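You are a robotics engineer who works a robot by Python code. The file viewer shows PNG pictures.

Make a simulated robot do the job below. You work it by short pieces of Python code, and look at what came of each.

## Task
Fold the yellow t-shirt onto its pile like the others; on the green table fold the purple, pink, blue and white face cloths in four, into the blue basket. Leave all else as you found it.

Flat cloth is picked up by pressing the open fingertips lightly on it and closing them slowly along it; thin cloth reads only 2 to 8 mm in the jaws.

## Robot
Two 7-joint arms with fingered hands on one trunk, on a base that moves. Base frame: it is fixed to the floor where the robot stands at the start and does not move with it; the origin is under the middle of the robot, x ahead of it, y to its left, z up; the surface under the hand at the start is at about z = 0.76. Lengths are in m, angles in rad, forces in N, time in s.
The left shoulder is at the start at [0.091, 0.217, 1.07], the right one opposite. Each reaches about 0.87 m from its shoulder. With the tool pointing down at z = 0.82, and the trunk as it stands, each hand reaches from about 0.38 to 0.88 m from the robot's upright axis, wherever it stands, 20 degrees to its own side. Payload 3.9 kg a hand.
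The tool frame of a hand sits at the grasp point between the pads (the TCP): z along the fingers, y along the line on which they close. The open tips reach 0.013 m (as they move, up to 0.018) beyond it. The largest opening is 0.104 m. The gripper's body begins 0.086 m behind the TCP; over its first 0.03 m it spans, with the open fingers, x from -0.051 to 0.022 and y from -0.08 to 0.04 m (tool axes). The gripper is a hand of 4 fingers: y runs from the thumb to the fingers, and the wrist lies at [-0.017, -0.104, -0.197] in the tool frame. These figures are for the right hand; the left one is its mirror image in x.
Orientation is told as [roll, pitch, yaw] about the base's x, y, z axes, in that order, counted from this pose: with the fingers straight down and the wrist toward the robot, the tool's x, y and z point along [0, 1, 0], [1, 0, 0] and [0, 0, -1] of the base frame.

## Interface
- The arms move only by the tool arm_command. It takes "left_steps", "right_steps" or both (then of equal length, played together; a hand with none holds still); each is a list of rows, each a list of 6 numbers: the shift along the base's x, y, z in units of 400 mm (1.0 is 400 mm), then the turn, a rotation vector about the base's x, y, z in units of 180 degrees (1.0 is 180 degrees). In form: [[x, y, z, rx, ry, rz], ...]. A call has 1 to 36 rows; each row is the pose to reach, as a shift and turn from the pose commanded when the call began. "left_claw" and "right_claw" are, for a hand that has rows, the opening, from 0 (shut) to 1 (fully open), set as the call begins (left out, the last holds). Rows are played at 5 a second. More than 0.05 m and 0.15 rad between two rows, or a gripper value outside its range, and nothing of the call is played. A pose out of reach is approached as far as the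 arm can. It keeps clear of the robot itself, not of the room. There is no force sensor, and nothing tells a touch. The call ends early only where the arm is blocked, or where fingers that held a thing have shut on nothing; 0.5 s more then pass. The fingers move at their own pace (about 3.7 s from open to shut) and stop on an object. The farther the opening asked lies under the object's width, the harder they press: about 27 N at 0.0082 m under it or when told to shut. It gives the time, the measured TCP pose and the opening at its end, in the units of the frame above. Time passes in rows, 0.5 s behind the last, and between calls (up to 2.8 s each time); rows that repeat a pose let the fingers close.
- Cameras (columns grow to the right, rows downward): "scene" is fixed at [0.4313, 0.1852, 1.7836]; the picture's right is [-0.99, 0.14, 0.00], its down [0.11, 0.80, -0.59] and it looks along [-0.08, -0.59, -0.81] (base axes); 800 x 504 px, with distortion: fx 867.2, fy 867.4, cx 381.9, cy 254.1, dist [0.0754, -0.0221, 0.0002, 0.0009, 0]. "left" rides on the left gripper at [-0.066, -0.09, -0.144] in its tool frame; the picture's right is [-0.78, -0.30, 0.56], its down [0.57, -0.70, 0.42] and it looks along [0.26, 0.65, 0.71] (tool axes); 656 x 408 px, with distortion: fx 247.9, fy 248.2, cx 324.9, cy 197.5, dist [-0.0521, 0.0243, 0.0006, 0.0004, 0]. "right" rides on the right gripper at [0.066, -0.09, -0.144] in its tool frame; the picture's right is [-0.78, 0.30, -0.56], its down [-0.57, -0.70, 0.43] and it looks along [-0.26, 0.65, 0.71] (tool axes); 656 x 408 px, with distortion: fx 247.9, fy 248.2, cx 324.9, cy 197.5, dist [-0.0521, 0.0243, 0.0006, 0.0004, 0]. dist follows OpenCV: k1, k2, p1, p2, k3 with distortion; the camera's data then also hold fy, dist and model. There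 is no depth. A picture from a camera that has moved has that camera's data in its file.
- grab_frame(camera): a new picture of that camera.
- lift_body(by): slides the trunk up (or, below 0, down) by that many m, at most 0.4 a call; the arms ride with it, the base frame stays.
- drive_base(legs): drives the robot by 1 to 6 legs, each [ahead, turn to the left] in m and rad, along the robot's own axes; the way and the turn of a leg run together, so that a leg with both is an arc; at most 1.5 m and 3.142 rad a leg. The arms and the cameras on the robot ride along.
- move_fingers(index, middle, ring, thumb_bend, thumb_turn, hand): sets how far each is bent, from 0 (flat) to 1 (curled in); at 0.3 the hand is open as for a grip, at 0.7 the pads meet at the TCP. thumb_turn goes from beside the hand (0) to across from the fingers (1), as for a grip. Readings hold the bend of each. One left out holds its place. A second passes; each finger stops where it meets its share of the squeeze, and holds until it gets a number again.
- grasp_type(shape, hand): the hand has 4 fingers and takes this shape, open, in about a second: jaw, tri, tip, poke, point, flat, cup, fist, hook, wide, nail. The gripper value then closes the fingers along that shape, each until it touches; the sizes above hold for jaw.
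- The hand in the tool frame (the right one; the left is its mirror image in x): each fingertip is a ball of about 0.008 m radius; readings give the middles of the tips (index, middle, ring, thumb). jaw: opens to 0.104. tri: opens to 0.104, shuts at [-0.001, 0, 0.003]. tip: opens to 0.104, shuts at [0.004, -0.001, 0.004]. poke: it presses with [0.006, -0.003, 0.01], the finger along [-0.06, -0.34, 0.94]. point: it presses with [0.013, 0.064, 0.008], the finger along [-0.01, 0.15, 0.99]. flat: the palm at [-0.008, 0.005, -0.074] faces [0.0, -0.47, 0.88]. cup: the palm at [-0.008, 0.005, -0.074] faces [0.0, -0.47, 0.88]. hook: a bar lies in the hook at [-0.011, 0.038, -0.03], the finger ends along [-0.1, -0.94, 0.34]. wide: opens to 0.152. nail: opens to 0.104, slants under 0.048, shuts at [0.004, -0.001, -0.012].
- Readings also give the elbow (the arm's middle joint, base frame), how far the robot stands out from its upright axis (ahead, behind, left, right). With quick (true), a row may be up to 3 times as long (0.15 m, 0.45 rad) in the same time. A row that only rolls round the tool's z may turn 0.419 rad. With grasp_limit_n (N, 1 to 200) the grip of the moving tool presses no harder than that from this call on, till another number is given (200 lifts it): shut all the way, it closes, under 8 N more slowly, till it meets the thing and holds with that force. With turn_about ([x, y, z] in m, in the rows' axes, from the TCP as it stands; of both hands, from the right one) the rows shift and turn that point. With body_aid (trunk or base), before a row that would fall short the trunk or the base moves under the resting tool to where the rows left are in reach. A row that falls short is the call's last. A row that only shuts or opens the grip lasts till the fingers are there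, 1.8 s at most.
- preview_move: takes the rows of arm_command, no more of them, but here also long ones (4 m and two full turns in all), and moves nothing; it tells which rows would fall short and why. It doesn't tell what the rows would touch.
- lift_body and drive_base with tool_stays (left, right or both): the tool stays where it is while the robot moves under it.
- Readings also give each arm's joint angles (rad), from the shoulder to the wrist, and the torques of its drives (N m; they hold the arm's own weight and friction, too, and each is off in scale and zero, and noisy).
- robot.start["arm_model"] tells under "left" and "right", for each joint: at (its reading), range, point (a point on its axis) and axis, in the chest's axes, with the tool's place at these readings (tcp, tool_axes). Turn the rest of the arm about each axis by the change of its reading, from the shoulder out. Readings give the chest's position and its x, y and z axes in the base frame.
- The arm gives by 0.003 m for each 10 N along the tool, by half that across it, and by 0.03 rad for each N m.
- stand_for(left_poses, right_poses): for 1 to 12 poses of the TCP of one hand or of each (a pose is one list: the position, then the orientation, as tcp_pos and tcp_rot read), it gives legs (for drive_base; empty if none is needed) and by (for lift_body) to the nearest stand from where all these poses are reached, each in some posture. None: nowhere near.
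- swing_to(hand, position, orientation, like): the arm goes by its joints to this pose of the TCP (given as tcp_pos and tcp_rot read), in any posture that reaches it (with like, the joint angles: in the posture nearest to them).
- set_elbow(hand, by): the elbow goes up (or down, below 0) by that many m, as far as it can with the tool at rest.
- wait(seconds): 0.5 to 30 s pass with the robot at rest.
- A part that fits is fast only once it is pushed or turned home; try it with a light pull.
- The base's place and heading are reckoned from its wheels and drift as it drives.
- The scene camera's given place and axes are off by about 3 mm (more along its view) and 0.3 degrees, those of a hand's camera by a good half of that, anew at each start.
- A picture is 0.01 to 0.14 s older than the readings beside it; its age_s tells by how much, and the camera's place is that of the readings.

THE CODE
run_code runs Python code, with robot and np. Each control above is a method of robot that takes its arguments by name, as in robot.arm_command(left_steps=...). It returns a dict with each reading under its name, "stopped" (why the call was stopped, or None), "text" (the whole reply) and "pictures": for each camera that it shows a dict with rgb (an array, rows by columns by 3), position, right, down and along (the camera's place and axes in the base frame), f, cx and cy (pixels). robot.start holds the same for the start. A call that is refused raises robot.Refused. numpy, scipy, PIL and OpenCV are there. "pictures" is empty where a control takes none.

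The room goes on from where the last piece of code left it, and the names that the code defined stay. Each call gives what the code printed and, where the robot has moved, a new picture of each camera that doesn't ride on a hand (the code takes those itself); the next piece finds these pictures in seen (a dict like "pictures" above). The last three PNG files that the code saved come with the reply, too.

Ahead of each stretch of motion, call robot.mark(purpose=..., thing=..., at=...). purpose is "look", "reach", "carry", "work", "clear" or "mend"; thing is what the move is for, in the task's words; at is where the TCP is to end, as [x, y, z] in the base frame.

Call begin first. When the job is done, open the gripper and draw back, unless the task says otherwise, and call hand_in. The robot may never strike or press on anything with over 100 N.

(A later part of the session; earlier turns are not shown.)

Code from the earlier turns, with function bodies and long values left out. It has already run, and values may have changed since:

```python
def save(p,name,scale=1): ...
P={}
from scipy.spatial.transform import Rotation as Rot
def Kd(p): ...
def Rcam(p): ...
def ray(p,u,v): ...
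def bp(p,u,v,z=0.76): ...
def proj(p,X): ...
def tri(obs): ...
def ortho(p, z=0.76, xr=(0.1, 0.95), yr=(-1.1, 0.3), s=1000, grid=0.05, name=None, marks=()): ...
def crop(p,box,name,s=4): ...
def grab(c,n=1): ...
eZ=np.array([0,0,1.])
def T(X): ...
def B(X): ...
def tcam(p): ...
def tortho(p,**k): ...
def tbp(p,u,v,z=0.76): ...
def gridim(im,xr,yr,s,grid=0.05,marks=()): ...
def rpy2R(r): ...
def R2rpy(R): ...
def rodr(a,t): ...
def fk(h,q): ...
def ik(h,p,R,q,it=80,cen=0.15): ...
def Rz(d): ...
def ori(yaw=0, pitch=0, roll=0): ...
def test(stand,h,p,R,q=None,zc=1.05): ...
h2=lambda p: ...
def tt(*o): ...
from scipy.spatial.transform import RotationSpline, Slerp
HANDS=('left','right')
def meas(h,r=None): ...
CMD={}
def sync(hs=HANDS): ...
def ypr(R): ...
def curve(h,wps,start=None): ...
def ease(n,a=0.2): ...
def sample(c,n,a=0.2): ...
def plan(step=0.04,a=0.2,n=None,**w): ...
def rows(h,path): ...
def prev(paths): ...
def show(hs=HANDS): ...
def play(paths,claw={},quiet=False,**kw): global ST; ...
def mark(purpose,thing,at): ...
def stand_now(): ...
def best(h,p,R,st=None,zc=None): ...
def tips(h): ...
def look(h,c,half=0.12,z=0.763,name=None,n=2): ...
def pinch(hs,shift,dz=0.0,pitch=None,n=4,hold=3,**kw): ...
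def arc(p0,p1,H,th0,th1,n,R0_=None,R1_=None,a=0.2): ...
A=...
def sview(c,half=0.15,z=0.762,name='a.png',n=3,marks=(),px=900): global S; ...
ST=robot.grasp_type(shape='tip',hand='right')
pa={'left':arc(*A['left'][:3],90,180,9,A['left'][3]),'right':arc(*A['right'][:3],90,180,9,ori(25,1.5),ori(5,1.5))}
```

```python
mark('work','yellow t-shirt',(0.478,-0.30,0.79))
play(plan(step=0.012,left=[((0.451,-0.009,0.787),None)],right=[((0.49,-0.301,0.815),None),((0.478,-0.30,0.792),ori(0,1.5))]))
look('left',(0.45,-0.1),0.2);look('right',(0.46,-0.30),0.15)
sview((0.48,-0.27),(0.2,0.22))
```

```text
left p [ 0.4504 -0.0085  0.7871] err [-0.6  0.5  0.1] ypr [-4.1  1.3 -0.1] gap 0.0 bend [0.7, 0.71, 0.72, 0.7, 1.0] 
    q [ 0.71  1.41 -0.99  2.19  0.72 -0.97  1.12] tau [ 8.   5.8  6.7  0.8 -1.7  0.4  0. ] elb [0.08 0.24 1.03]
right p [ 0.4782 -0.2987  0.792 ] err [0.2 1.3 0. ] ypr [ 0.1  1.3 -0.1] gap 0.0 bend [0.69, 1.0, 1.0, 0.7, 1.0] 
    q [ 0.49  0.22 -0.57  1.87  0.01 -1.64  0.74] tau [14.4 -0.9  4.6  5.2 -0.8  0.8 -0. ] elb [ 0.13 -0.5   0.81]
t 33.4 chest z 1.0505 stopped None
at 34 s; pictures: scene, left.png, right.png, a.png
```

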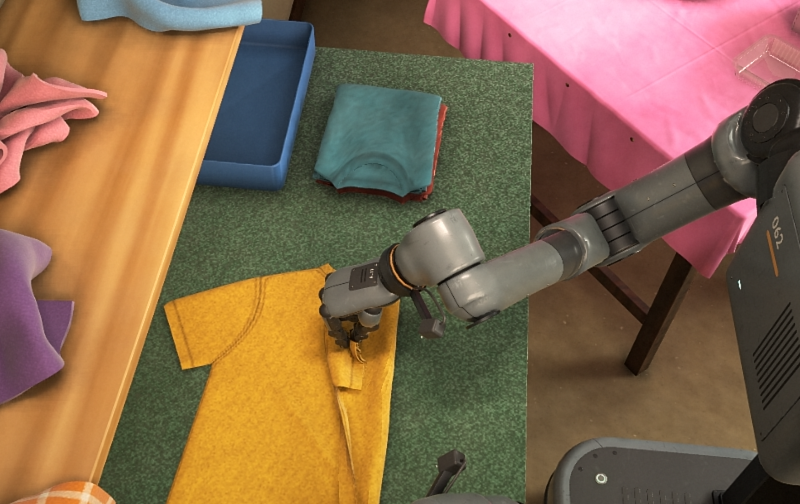

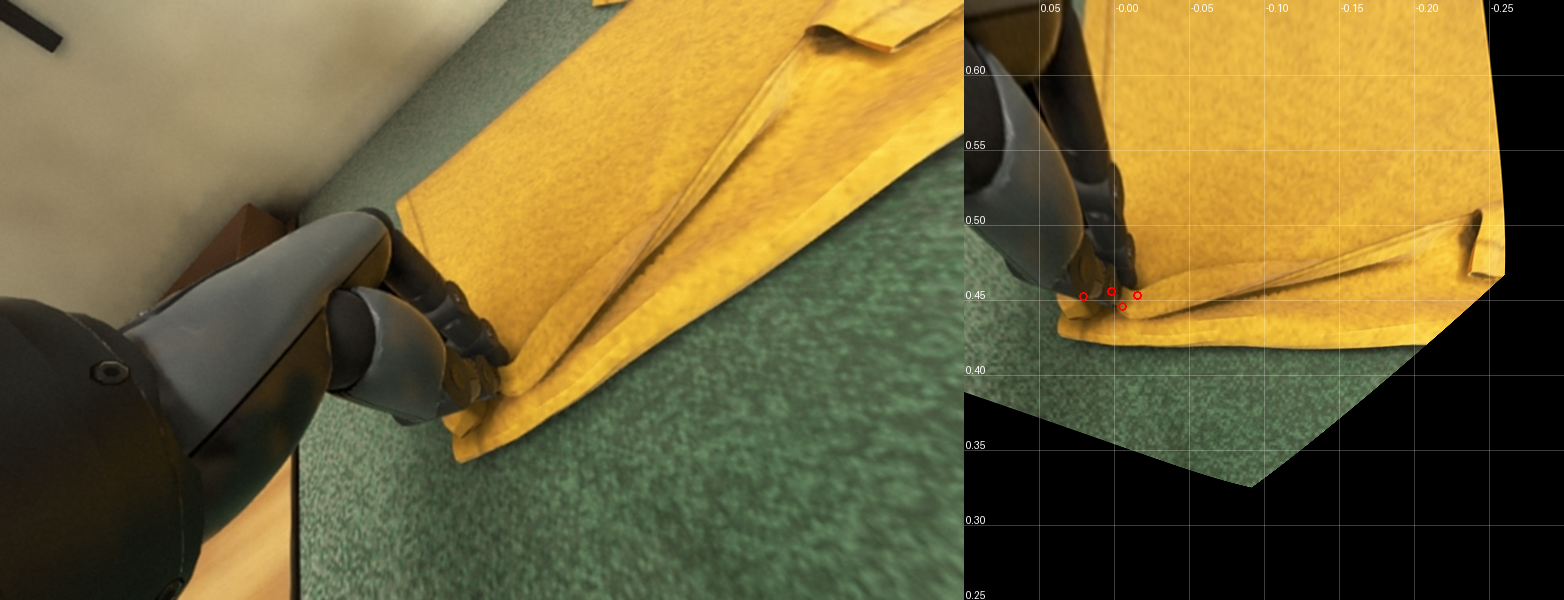

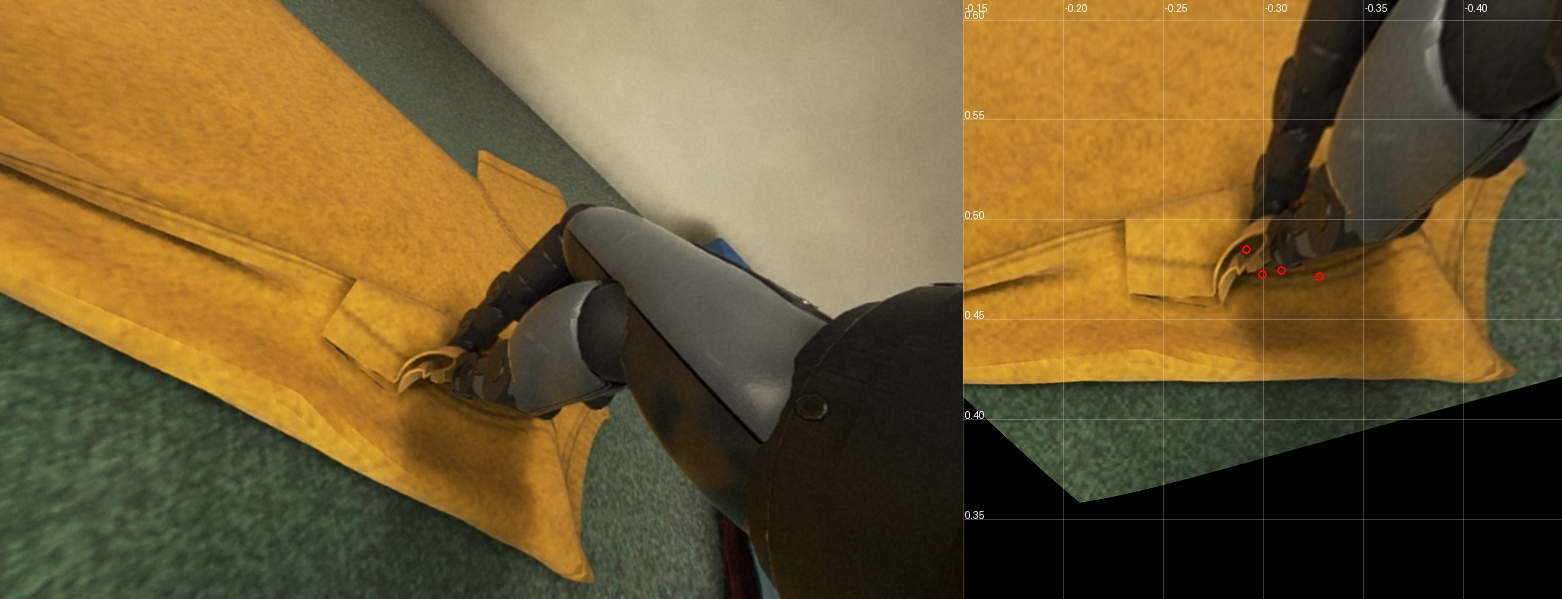

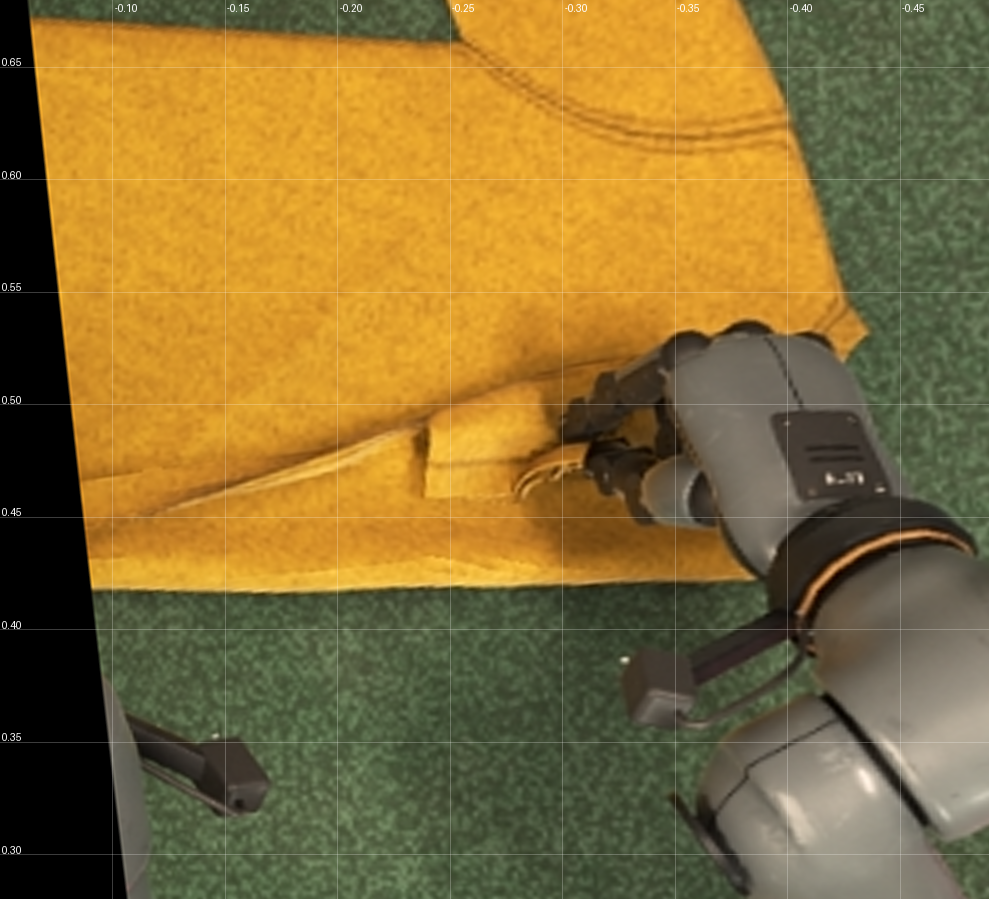

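```python
def poly(h,wps,ns):
    # straight pieces, ns rows each
    p,R=CMD[h];out=[]
    for w,n in zip(wps,ns):
        q=np.array(w[0],float);R2=R if len(w)<2 or w[1] is None else w[1]
        sl=Slerp([0,1],Rot.from_matrix(np.array([R,R2])))
        out+=[(p+(q-p)*(i+1)/n,sl((i+1)/n).as_matrix()) for i in range(n)]
        p,R=q,R2
    return out
mark('mend','yellow t-shirt',(0.513,-0.305,0.785))
pa={'right':poly('right',[((0.462,-0.30,0.86),),((0.415,-0.297,0.902),),((0.392,-0.296,0.886),ori(5,1.5))],[4,4,3]),
    'left':poly('left',[((0.44,-0.008,0.803),),((0.42,-0.007,0.818),),((0.41,-0.006,0.812),)],[4,4,3])}
play(pa)
look('left',(0.45,-0.1),0.2);look('right',(0.44,-0.30),0.15)
sview((0.48,-0.27),(0.2,0.22))
```

```text
right p [ 0.3924 -0.2949  0.8864] err [0.4 1.1 0.4] ypr [5.1 1.5 0.1] gap 0.0 bend [0.69, 1.0, 1.0, 0.7, 1.0] 
    q [ 0.55  0.29 -0.59  2.25  0.15 -1.97  0.79] tau [13.2 -0.6  5.3  3.4 -0.6  0.6 -0.1] elb [ 0.15 -0.52  0.82]
left p [ 0.41   -0.0052  0.8122] err [-0.   0.8  0.2] ypr [-4.1  1.4 -0.1] gap 0.0 bend [0.7, 0.71, 0.72, 0.7, 1.0] 
    q [ 0.66  1.57 -0.93  2.36  0.76 -0.96  1.18] tau [ 6.8  5.6  6.2 -0.3 -1.6  0.3  0. ] elb [0.05 0.25 1.06]
t 36.3 chest z 1.051 stopped None
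at 37 s; pictures: scene, left.png, right.png, a.png
```

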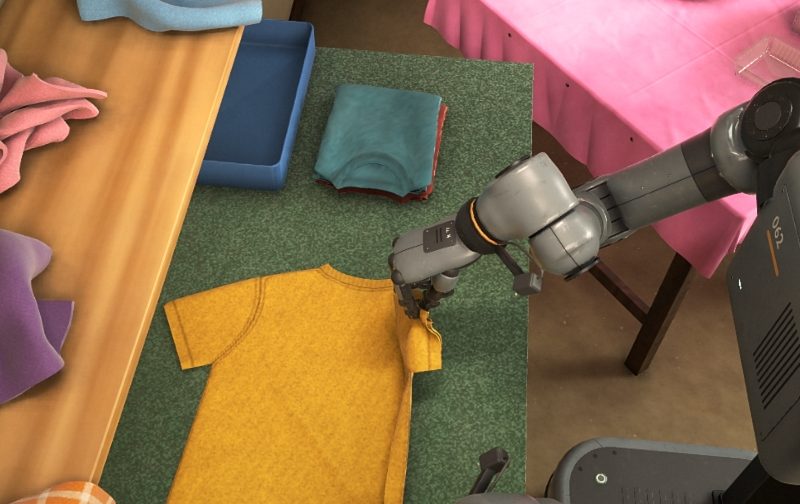

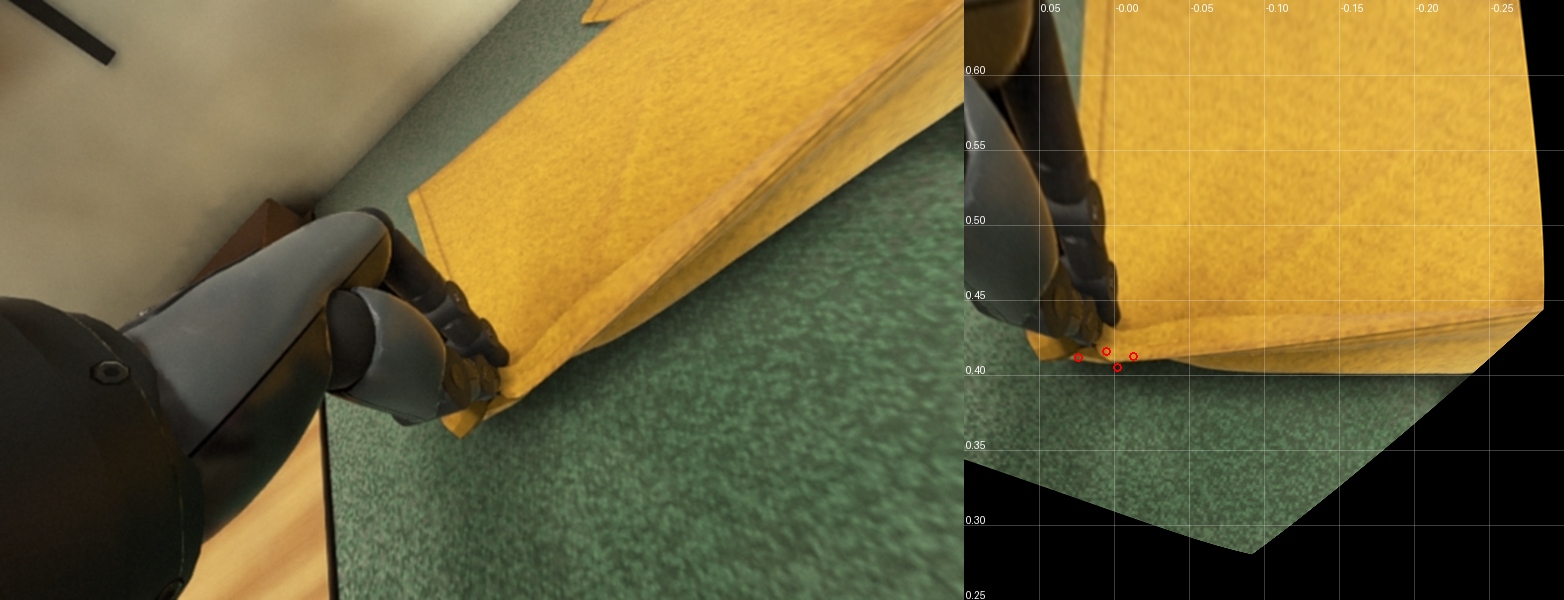

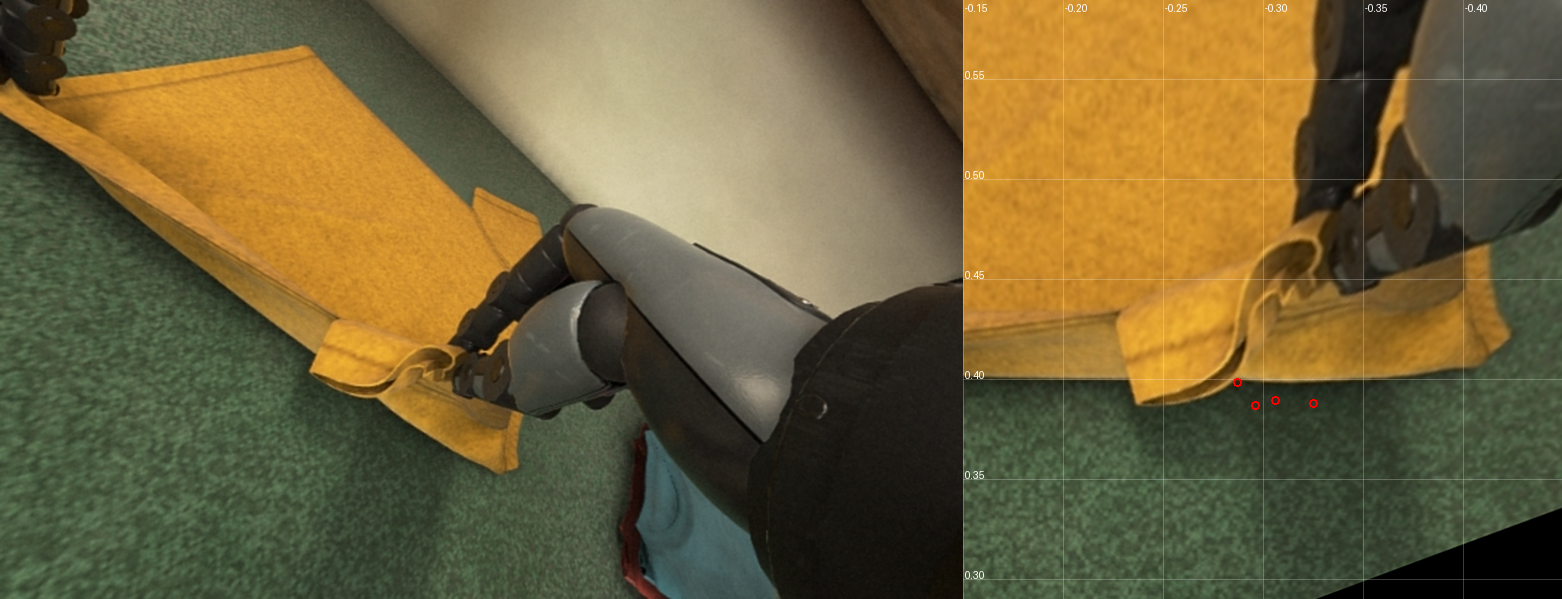

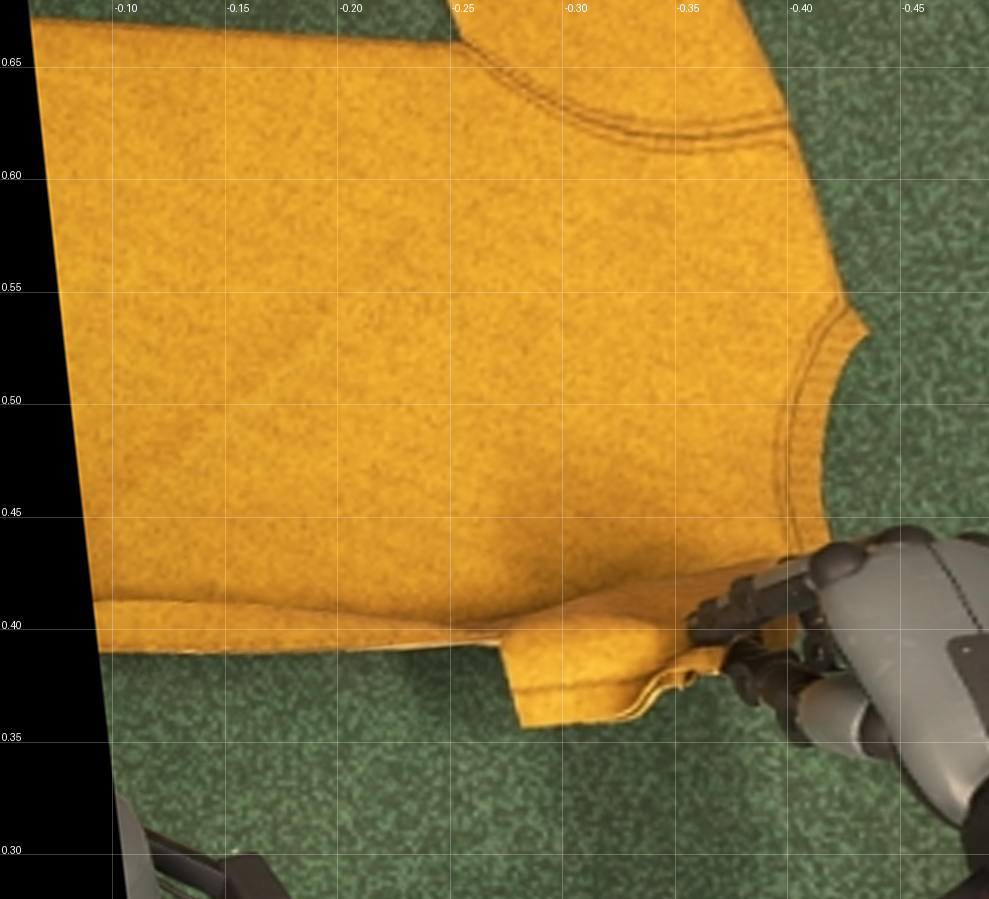

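```python
mark('work','yellow t-shirt',(0.515,-0.305,0.783))
pa={'right':poly('right',[((0.40,-0.297,0.872),),((0.485,-0.303,0.79),ori(0,1.5)),((0.515,-0.305,0.783),)],[1,7,3]),
    'left':poly('left',[((0.416,-0.006,0.812),),((0.444,-0.008,0.788),),((0.453,-0.008,0.785),)],[1,7,3])}
play(pa)
look('left',(0.45,-0.1),0.2);look('right',(0.46,-0.30),0.15)
sview((0.48,-0.27),(0.2,0.22))
```

```text
right p [ 0.515  -0.3041  0.7839] err [-0.   0.9  0.9] ypr [ 0.2  1.3 -0.2] gap 0.0 bend [0.69, 1.0, 1.0, 0.7, 1.0] 
    q [ 0.59  0.3  -0.6   1.75  0.12 -1.55  0.79] tau [15.2  0.4  6.   5.6 -0.9  0.8 -0.1] elb [ 0.16 -0.52  0.83]
left p [ 0.4529 -0.0074  0.7856] err [-0.1  0.6  0.6] ypr [-4.1  1.3 -0.1] gap 0.0 bend [0.7, 0.71, 0.72, 0.7, 1.0] 
    q [ 0.7   1.4  -0.98  2.18  0.72 -0.97  1.1 ] tau [ 8.3  5.3  6.3  0.6 -1.8  0.6  0. ] elb [0.08 0.24 1.02]
t 39.3 chest z 1.051 stopped None
at 39 s; pictures: scene, left.png, right.png, a.png
```

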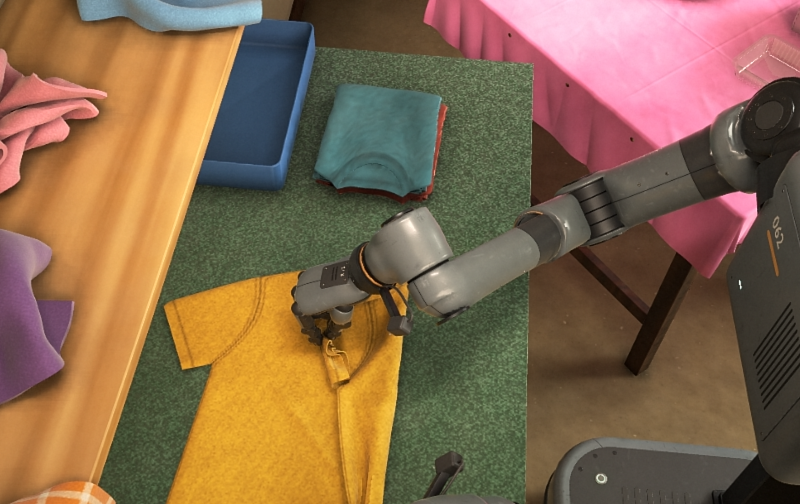

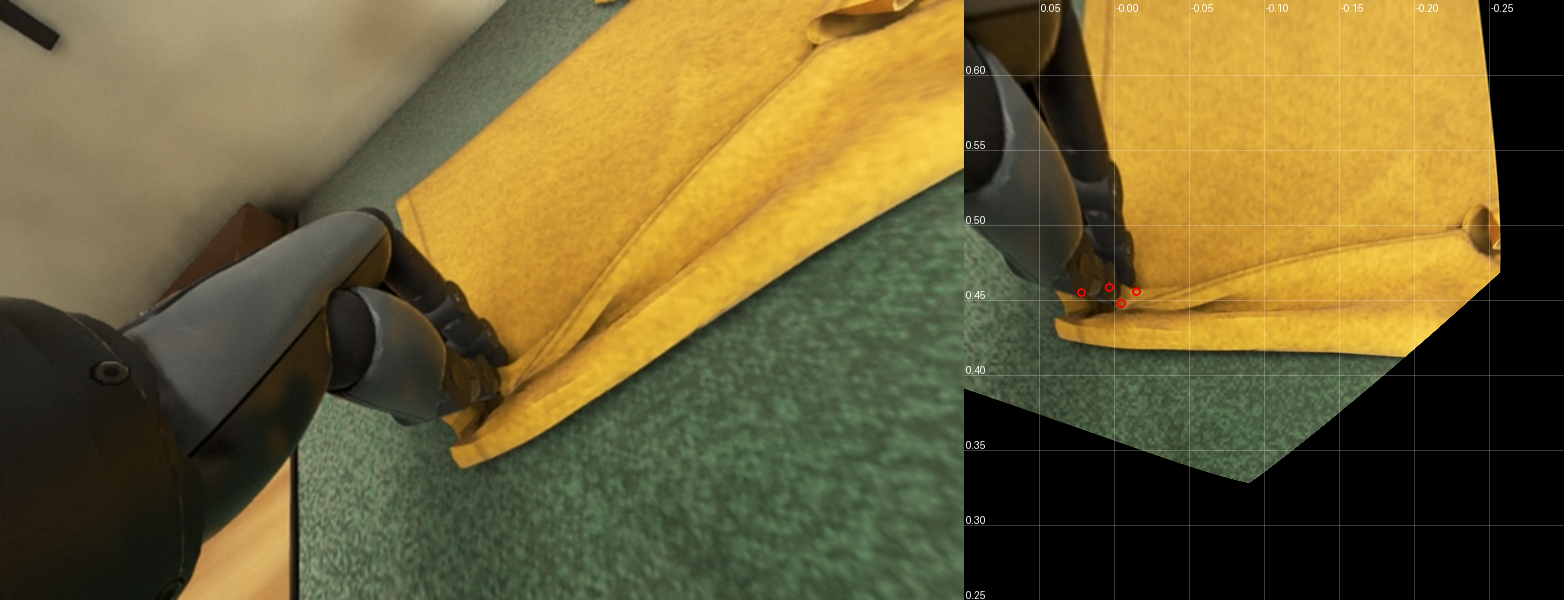

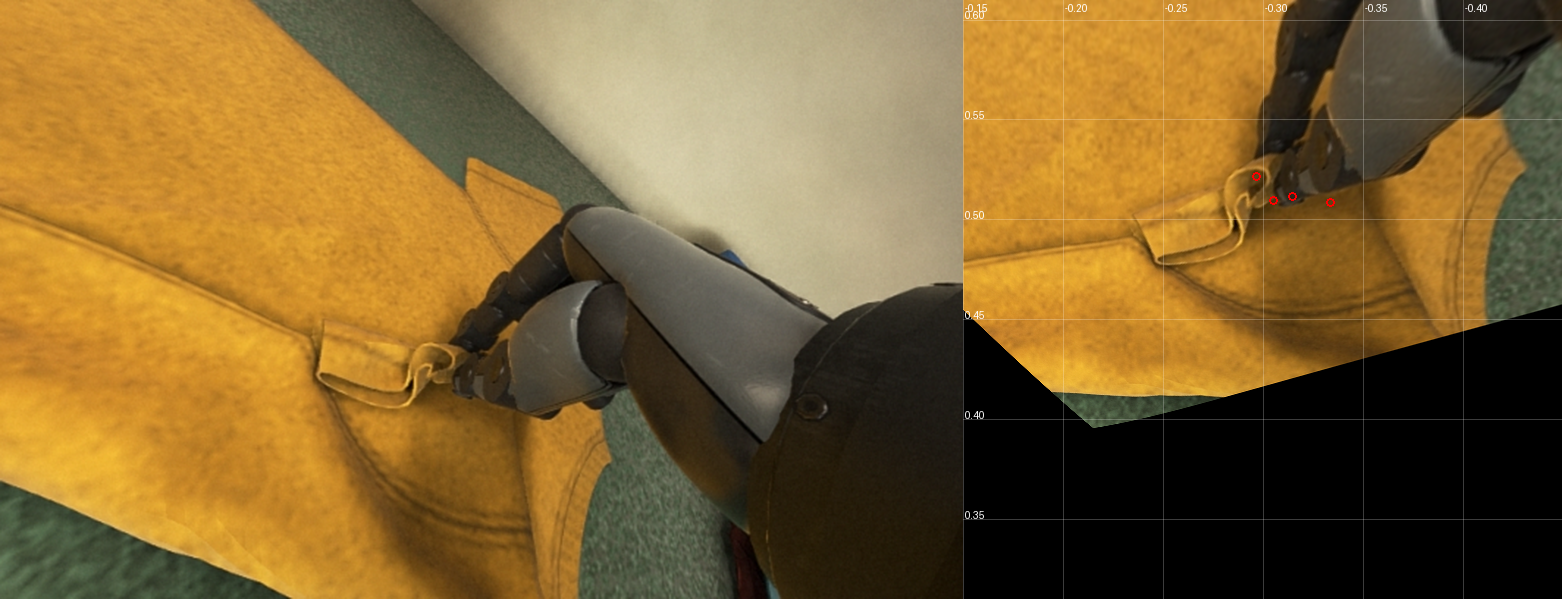

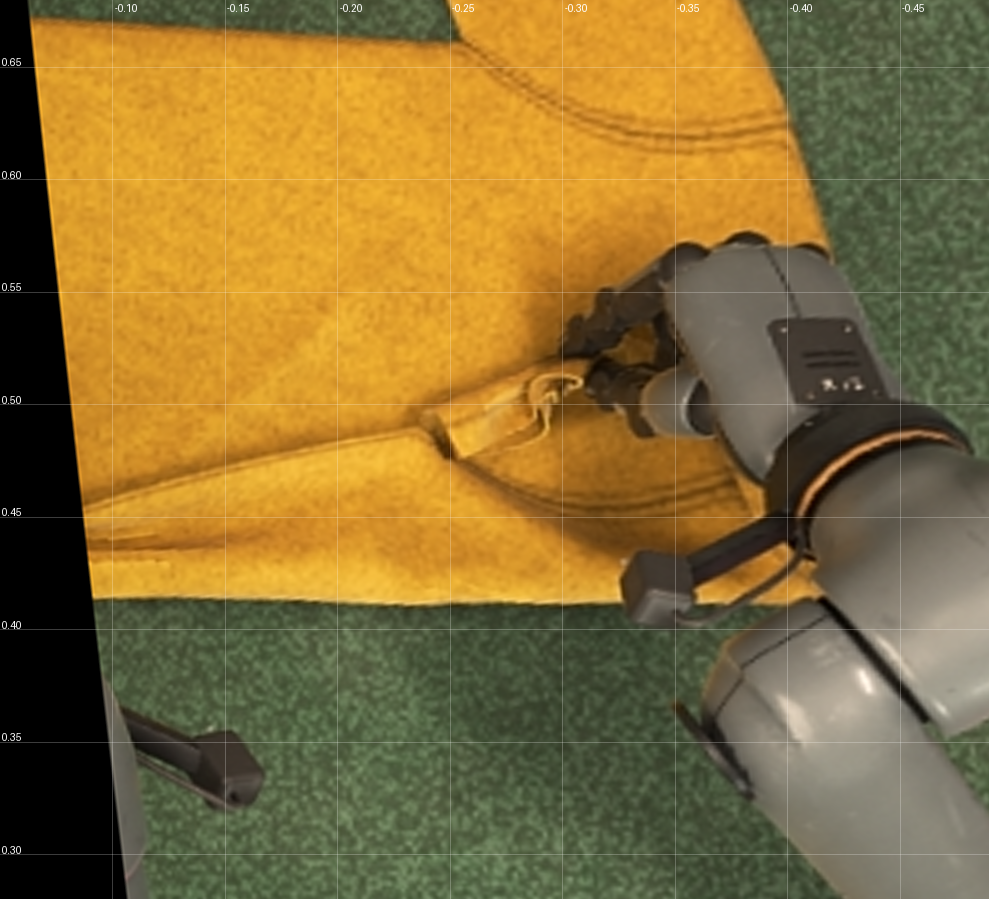

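```python
mark('clear','yellow t-shirt',(0.60,-0.31,0.83))
pa={'right':poly('right',[((0.53,-0.305,0.782),),((0.575,-0.305,0.782),),((0.60,-0.31,0.83),)],[5,4,3]),
    'left':poly('left',[((0.468,-0.008,0.783),),((0.51,-0.008,0.783),),((0.56,-0.008,0.83),)],[5,4,3])}
prev(pa)
play(pa,claw=dict(left=0.3,right=0.3))
look('left',(0.53,-0.1),0.2);look('right',(0.55,-0.30),0.2)
sview((0.53,-0.27),(0.25,0.25))
```

```text
preview 12 rows: every row is in reach
left fingertips at the last pose, as now bent (base frame): [[0.541, -0.155, 0.826], [0.549, -0.138, 0.826], [0.549, -0.119, 0.829], [0.536, -0.144, 0.827]]
right fingertips at the last pose, as now bent (base frame): [[0.511, -0.444, 0.826], [0.498, -0.459, 0.887], [0.49, -0.477, 0.894], [0.498, -0.45, 0.827]]
right p [ 0.5995 -0.3097  0.8304] err [-0.5  0.3  0.4] ypr [ 0.2  1.1 -0.2] gap 0.0312 bend [0.58, 0.93, 0.95, 0.58, 1.0] 
    q [ 0.86  0.28 -0.53  1.43  0.26 -1.47  0.72] tau [18.7  1.8  6.2  5.2 -0.8  0.9 -0. ] elb [ 0.22 -0.5   0.89]
left p [ 0.56   -0.0081  0.8303] err [ 0.  -0.1  0.3] ypr [-3.9  1.2 -0.2] gap 0.0326 bend [0.58, 0.58, 0.58, 0.57, 1.0] 
    q [ 0.96  1.16 -1.    1.79  0.94 -1.04  0.86] tau [11.6  5.3  6.9  0.7 -1.8  0.8  0.1] elb [0.15 0.2  1.02]
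t 42.2 chest z 1.0502 stopped None
at 42 s; pictures: scene, left.png, right.png, a.png
```

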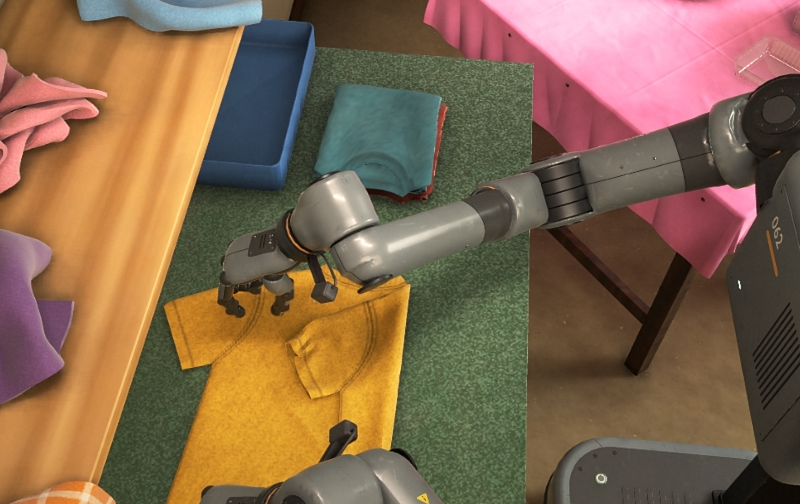

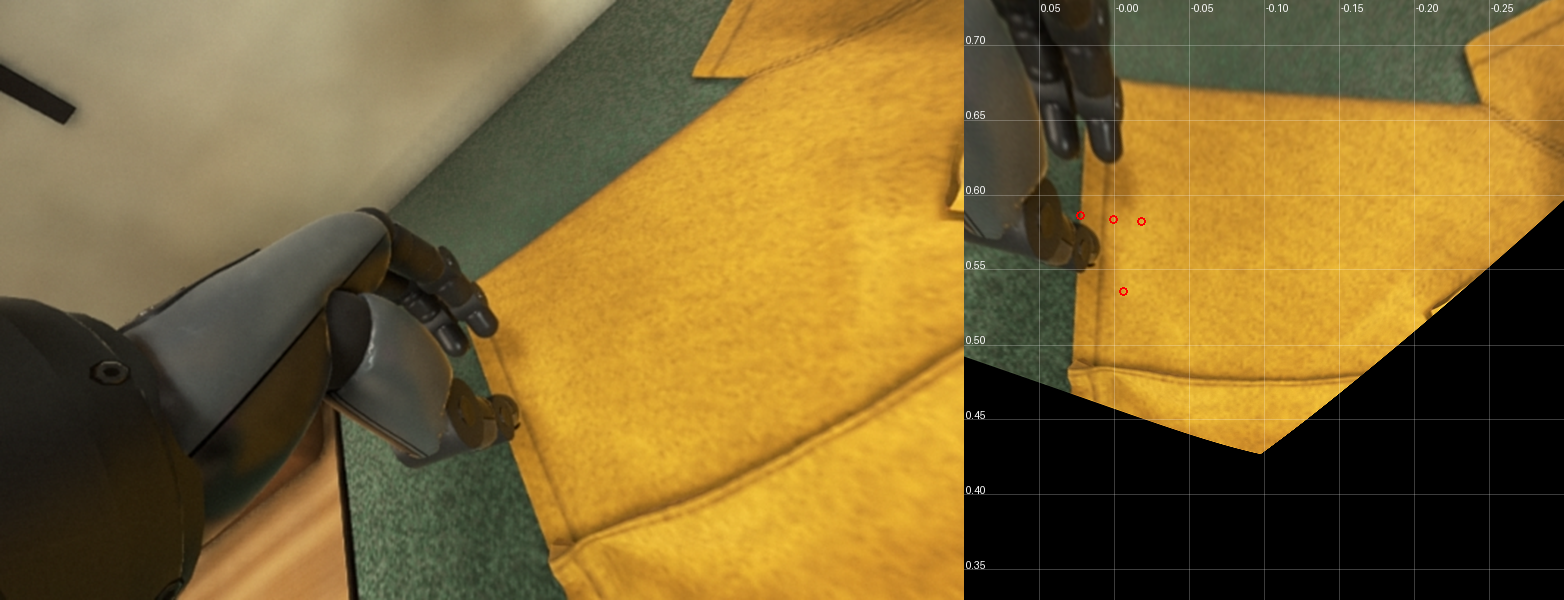

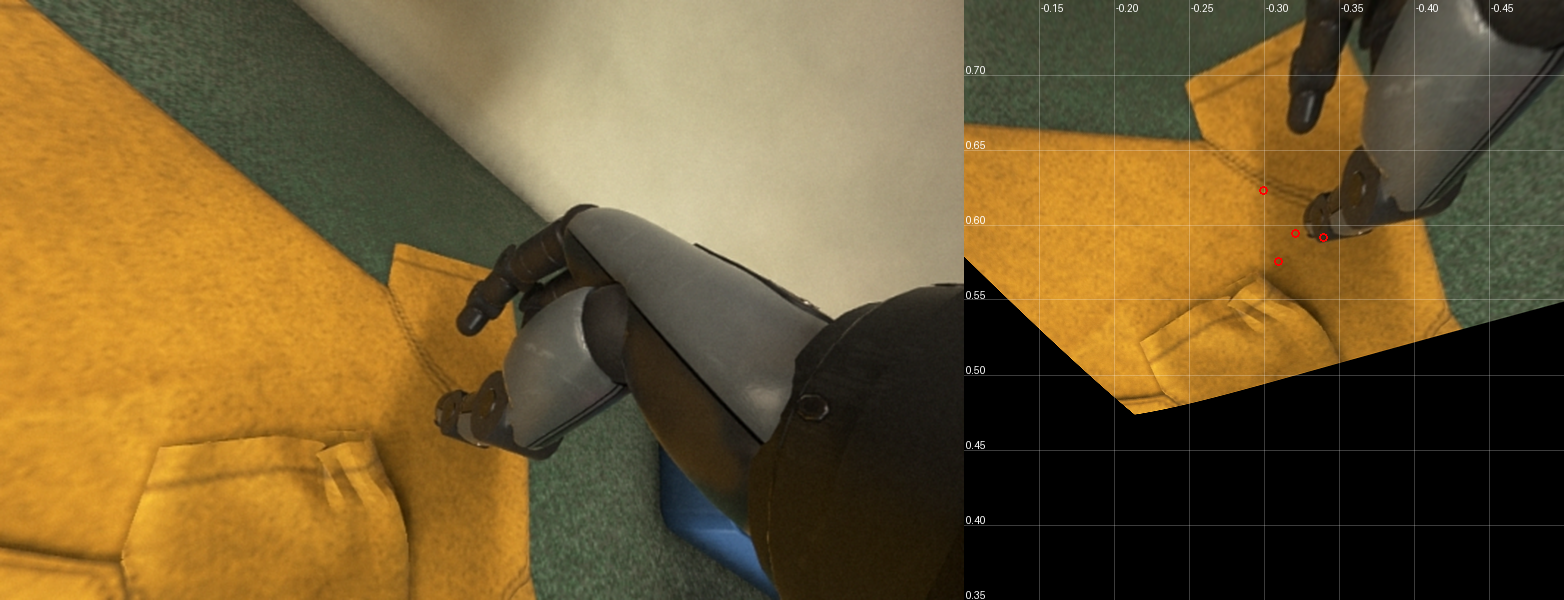

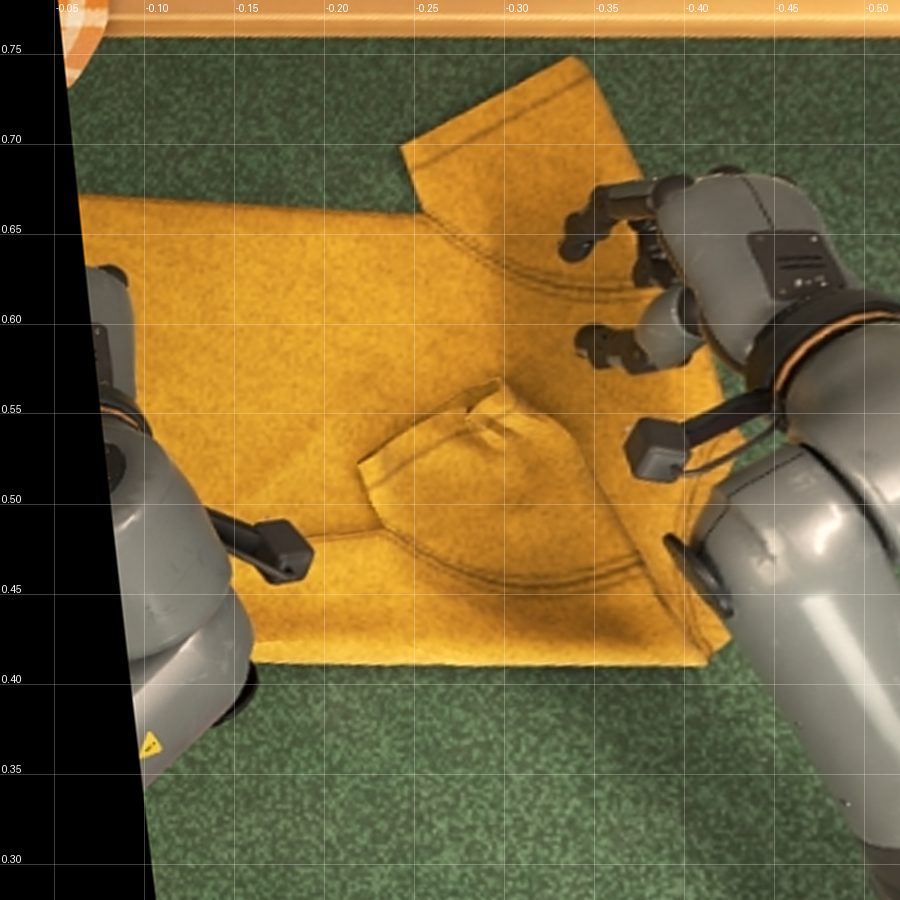

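```python
def after():
    sync(); s,z=stand_now(); print('stand',np.round(s,4),z); show()
mark('reach','yellow t-shirt',(0.714,-0.337,0.80))
ST=robot.set_elbow(hand='right',by=0.10)
ST=robot.drive_base(legs=[[0.07,0]])
ST=robot.grasp_type(shape='tip',hand='left')
after()
pa=plan(step=0.012,left=[((0.652,-0.003,0.797),ori(2,1.5))],right=[((0.712,-0.340,0.795),ori(-10,1.5))])
r=prev(pa)
if 'every row' in r['text']:
    for h in pa: pa[h]+= [pa[h][-1]]*0
    play(pa,claw=dict(left=0.3,right=0.33))
    print(tips('left'),tips('right'))
    look('left',(0.64,-0.02));look('right',(0.70,-0.33))
```

```text
stand [-0.0379 -0.2506  1.117 ] 1.0501
left p [ 0.6295 -0.0066  0.8301] err [0. 0. 0.] ypr [-3.9  1.3 -0.2] gap 0.096 bend [0.31, 0.9, 0.94, 0.35, 0.98] 
    q [ 0.96  1.16 -1.    1.79  0.93 -1.03  0.86] tau [11.7  5.3  6.7  0.1 -1.7  0.8  0. ] elb [0.22 0.2  1.02]
right p [ 0.6699 -0.308   0.8303] err [0. 0. 0.] ypr [0.2 1.5 0. ] gap 0.0312 bend [0.58, 0.93, 0.95, 0.58, 1.0] 
    q [ 1.14  0.69 -1.08  1.53  0.72 -1.26  1.11] tau [19.8  3.5 10.7  1.2 -0.9  0.5 -0.1] elb [ 0.32 -0.57  0.99]
t 45.9 chest z 1.0501 stopped None
preview 7 rows: every row is in reach
left fingertips at the last pose, as now bent (base frame): [[0.685, -0.19, 0.796], [0.628, -0.154, 0.841], [0.629, -0.135, 0.85], [0.572, -0.153, 0.795]]
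right fingertips at the last pose, as now bent (base frame): [[0.629, -0.508, 0.792], [0.595, -0.514, 0.841], [0.584, -0.53, 0.849], [0.583, -0.497, 0.792]]
left p [ 0.6521 -0.0029  0.7971] err [0.1 0.1 0.1] ypr [1.7 1.4 0.2] gap 0.0278 bend [0.6, 0.93, 0.95, 0.6, 1.0] 
    q [ 0.96  1.05 -1.03  1.66  0.82 -1.03  0.95] tau [12.4  4.6  7.1  0.4 -1.8  0.8  0. ] elb [0.24 0.18 1.  ]
right p [ 0.712  -0.3392  0.7948] err [-0.   0.8 -0.2] ypr [-10.    1.4   0.2] gap 0.0331 bend [0.58, 0.93, 0.95, 0.57, 1.0] 
    q [ 1.15  0.59 -1.11  1.28  0.67 -1.21  1.18] tau [20.8  3.9  9.7  1.5 -1.   0.4 -0. ] elb [ 0.32 -0.55  0.98]
t 48.1 chest z 1.0501 stopped None
[[ 0.6733 -0.0113  0.7935]
 [ 0.647   0.0076  0.8436]
 [ 0.6442  0.027   0.8509]
 [ 0.629  -0.0039  0.794 ]] [[ 0.7373 -0.3345  0.7908]
 [ 0.7046 -0.3495  0.8402]
 [ 0.6988 -0.3674  0.8487]
 [ 0.6861 -0.3344  0.7917]]
at 48 s; pictures: scene, left.png, right.png
```

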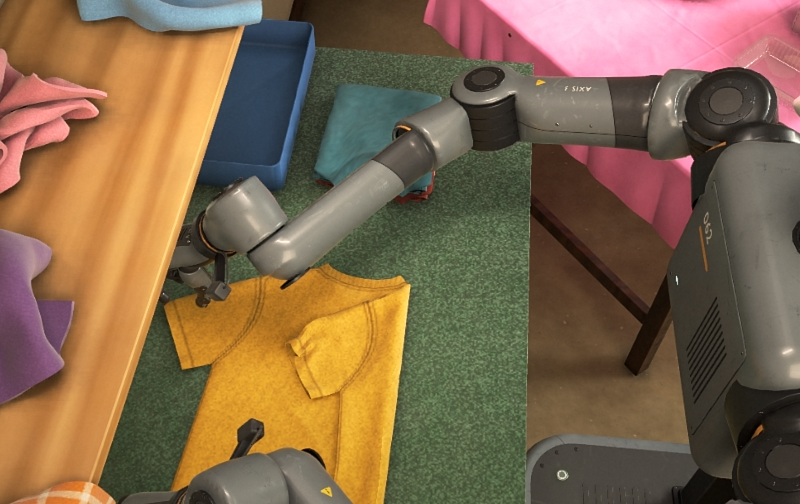

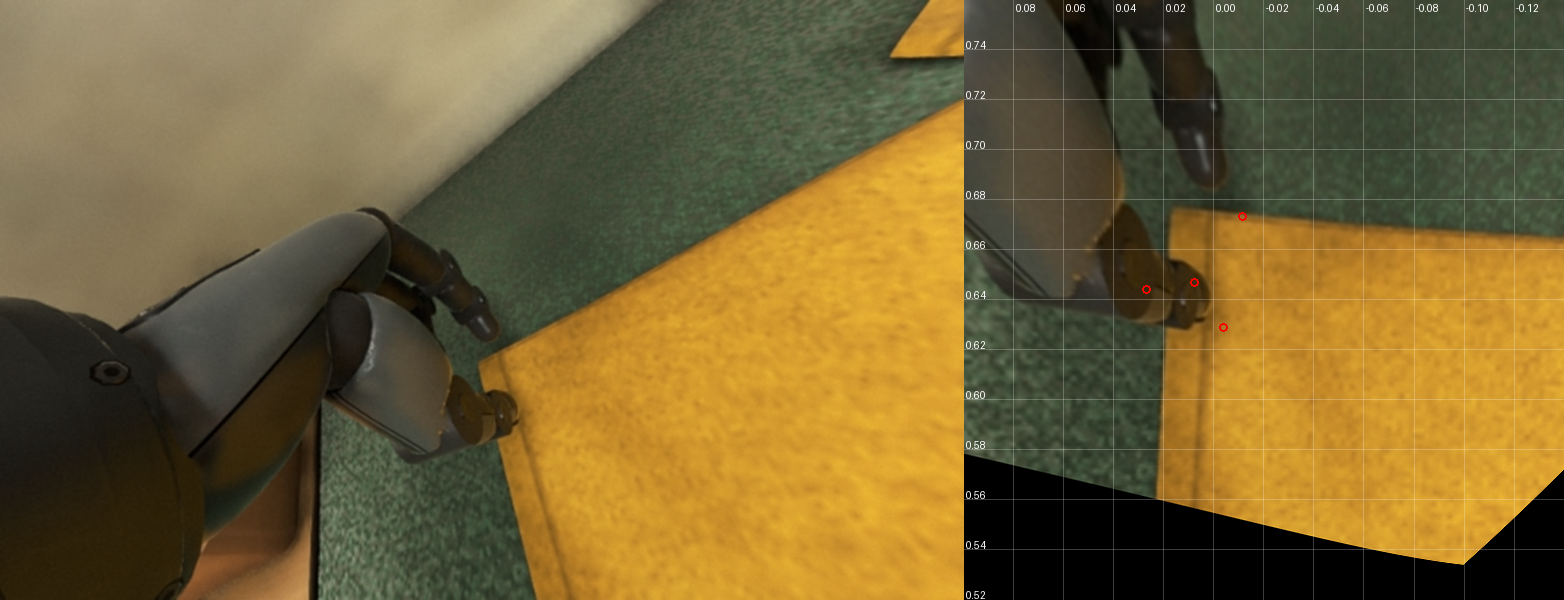

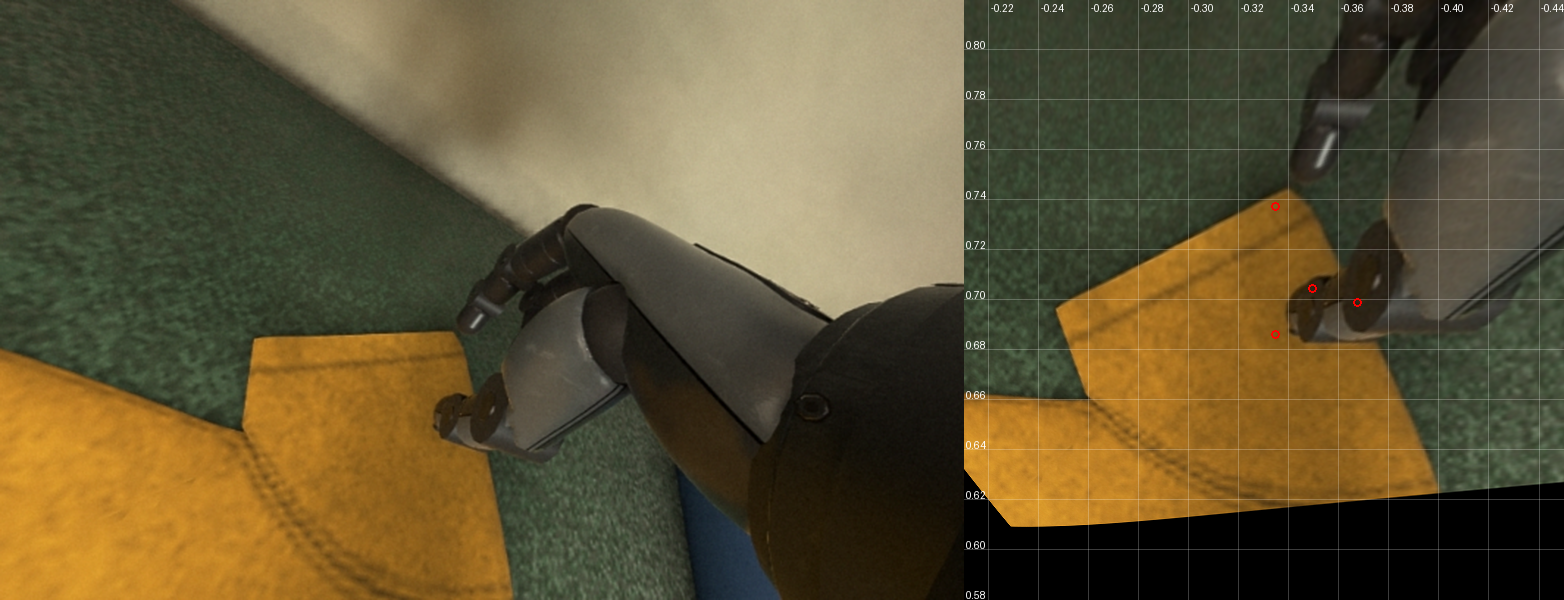

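```python
def touch(tg,step=0.008,want=1.0,maxit=4,claw={}):
    play(plan(step=step,**{h:[tg[h]] for h in tg}),quiet=True,claw=claw)
    for k in range(maxit):
        e={h:(meas(h)[0][2]-CMD[h][0][2])*1000 for h in tg}
        print('  z',{h:(round(CMD[h][0][2],4),round(e[h],1)) for h in e})
        need={h:[(CMD[h][0]-eZ*(0.0025 if e[h]<0.5 else 0.0012),CMD[h][1])] for h in tg if e[h]<want}
        if not need: break
        play(need,quiet=True)
    show(list(tg))
touch(dict(left=((0.652,-0.002,0.772),ori(2,1.5)),right=((0.711,-0.348,0.770),ori(-10,1.5))))
mark('work','yellow t-shirt',(0.697,-0.346,0.77))
pinch(HANDS,dict(left=-0.012,right=-0.014),n=5,hold=3,grasp_limit_n=8)
print(ST['left_fingertips'],ST['right_fingertips'])
look('left',(0.64,-0.02));look('right',(0.70,-0.33))
```

```text
z {'left': (np.float64(0.772), np.float64(3.1)), 'right': (np.float64(0.77), np.float64(1.5))}
left p [ 0.652  -0.0025  0.7751] err [ 0.  -0.5  3.1] ypr [1.7 1.5 0.2] gap 0.0293 bend [0.59, 0.93, 0.95, 0.59, 1.0] 
    q [ 0.92  1.03 -1.05  1.64  0.78 -1.    0.96] tau [11.1  4.   5.2  0.5 -0.9  0.3  0. ] elb [0.23 0.18 0.99]
right p [ 0.7104 -0.3473  0.7715] err [-0.6  0.7  1.5] ypr [-10.    1.4   0.2] gap 0.0334 bend [0.57, 0.93, 0.95, 0.57, 1.0] 
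    q [ 1.11  0.59 -1.12  1.26  0.64 -1.17  1.18] tau [19.4  3.2  8.6  0.9 -0.6  0.1 -0.2] elb [ 0.32 -0.55  0.97]
t 49.4 chest z 1.0504 stopped None
left p [ 0.6393 -0.0037  0.7741] err [-0.7 -1.3  2.1] ypr [1.7 1.5 0.1] gap 0.0 bend [0.71, 0.94, 0.97, 0.7, 1.0] 
    q [ 0.9   1.06 -1.04  1.7   0.77 -1.01  0.99] tau [10.5  5.2  5.8 -0.3 -1.6  0.3 -0. ] elb [0.23 0.19 0.99]
right p [ 0.6965 -0.3447  0.7716] err [-0.7  0.9  1.6] ypr [-10.    1.5   0.2] gap 0.0 bend [0.69, 0.95, 0.97, 0.7, 1.0] 
    q [ 1.08  0.62 -1.11  1.34  0.62 -1.2   1.22] tau [18.3  3.6  8.8  0.8 -0.8  0.2 -0.1] elb [ 0.31 -0.56  0.96]
t 51.5 chest z 1.0502 stopped None
[[-0.0069, 0.0018, 0.0034], [0.0102, -0.0048, -0.0483], [0.0294, -0.0064, -0.0572], [0.0017, -0.0052, 0.0029]] [[0.0058, 0.003, 0.0053], [-0.0111, -0.0035, -0.0483], [-0.03, -0.0068, -0.0573], [-0.0014, -0.0082, 0.0027]]
at 52 s; pictures: scene, left.png, right.png
```

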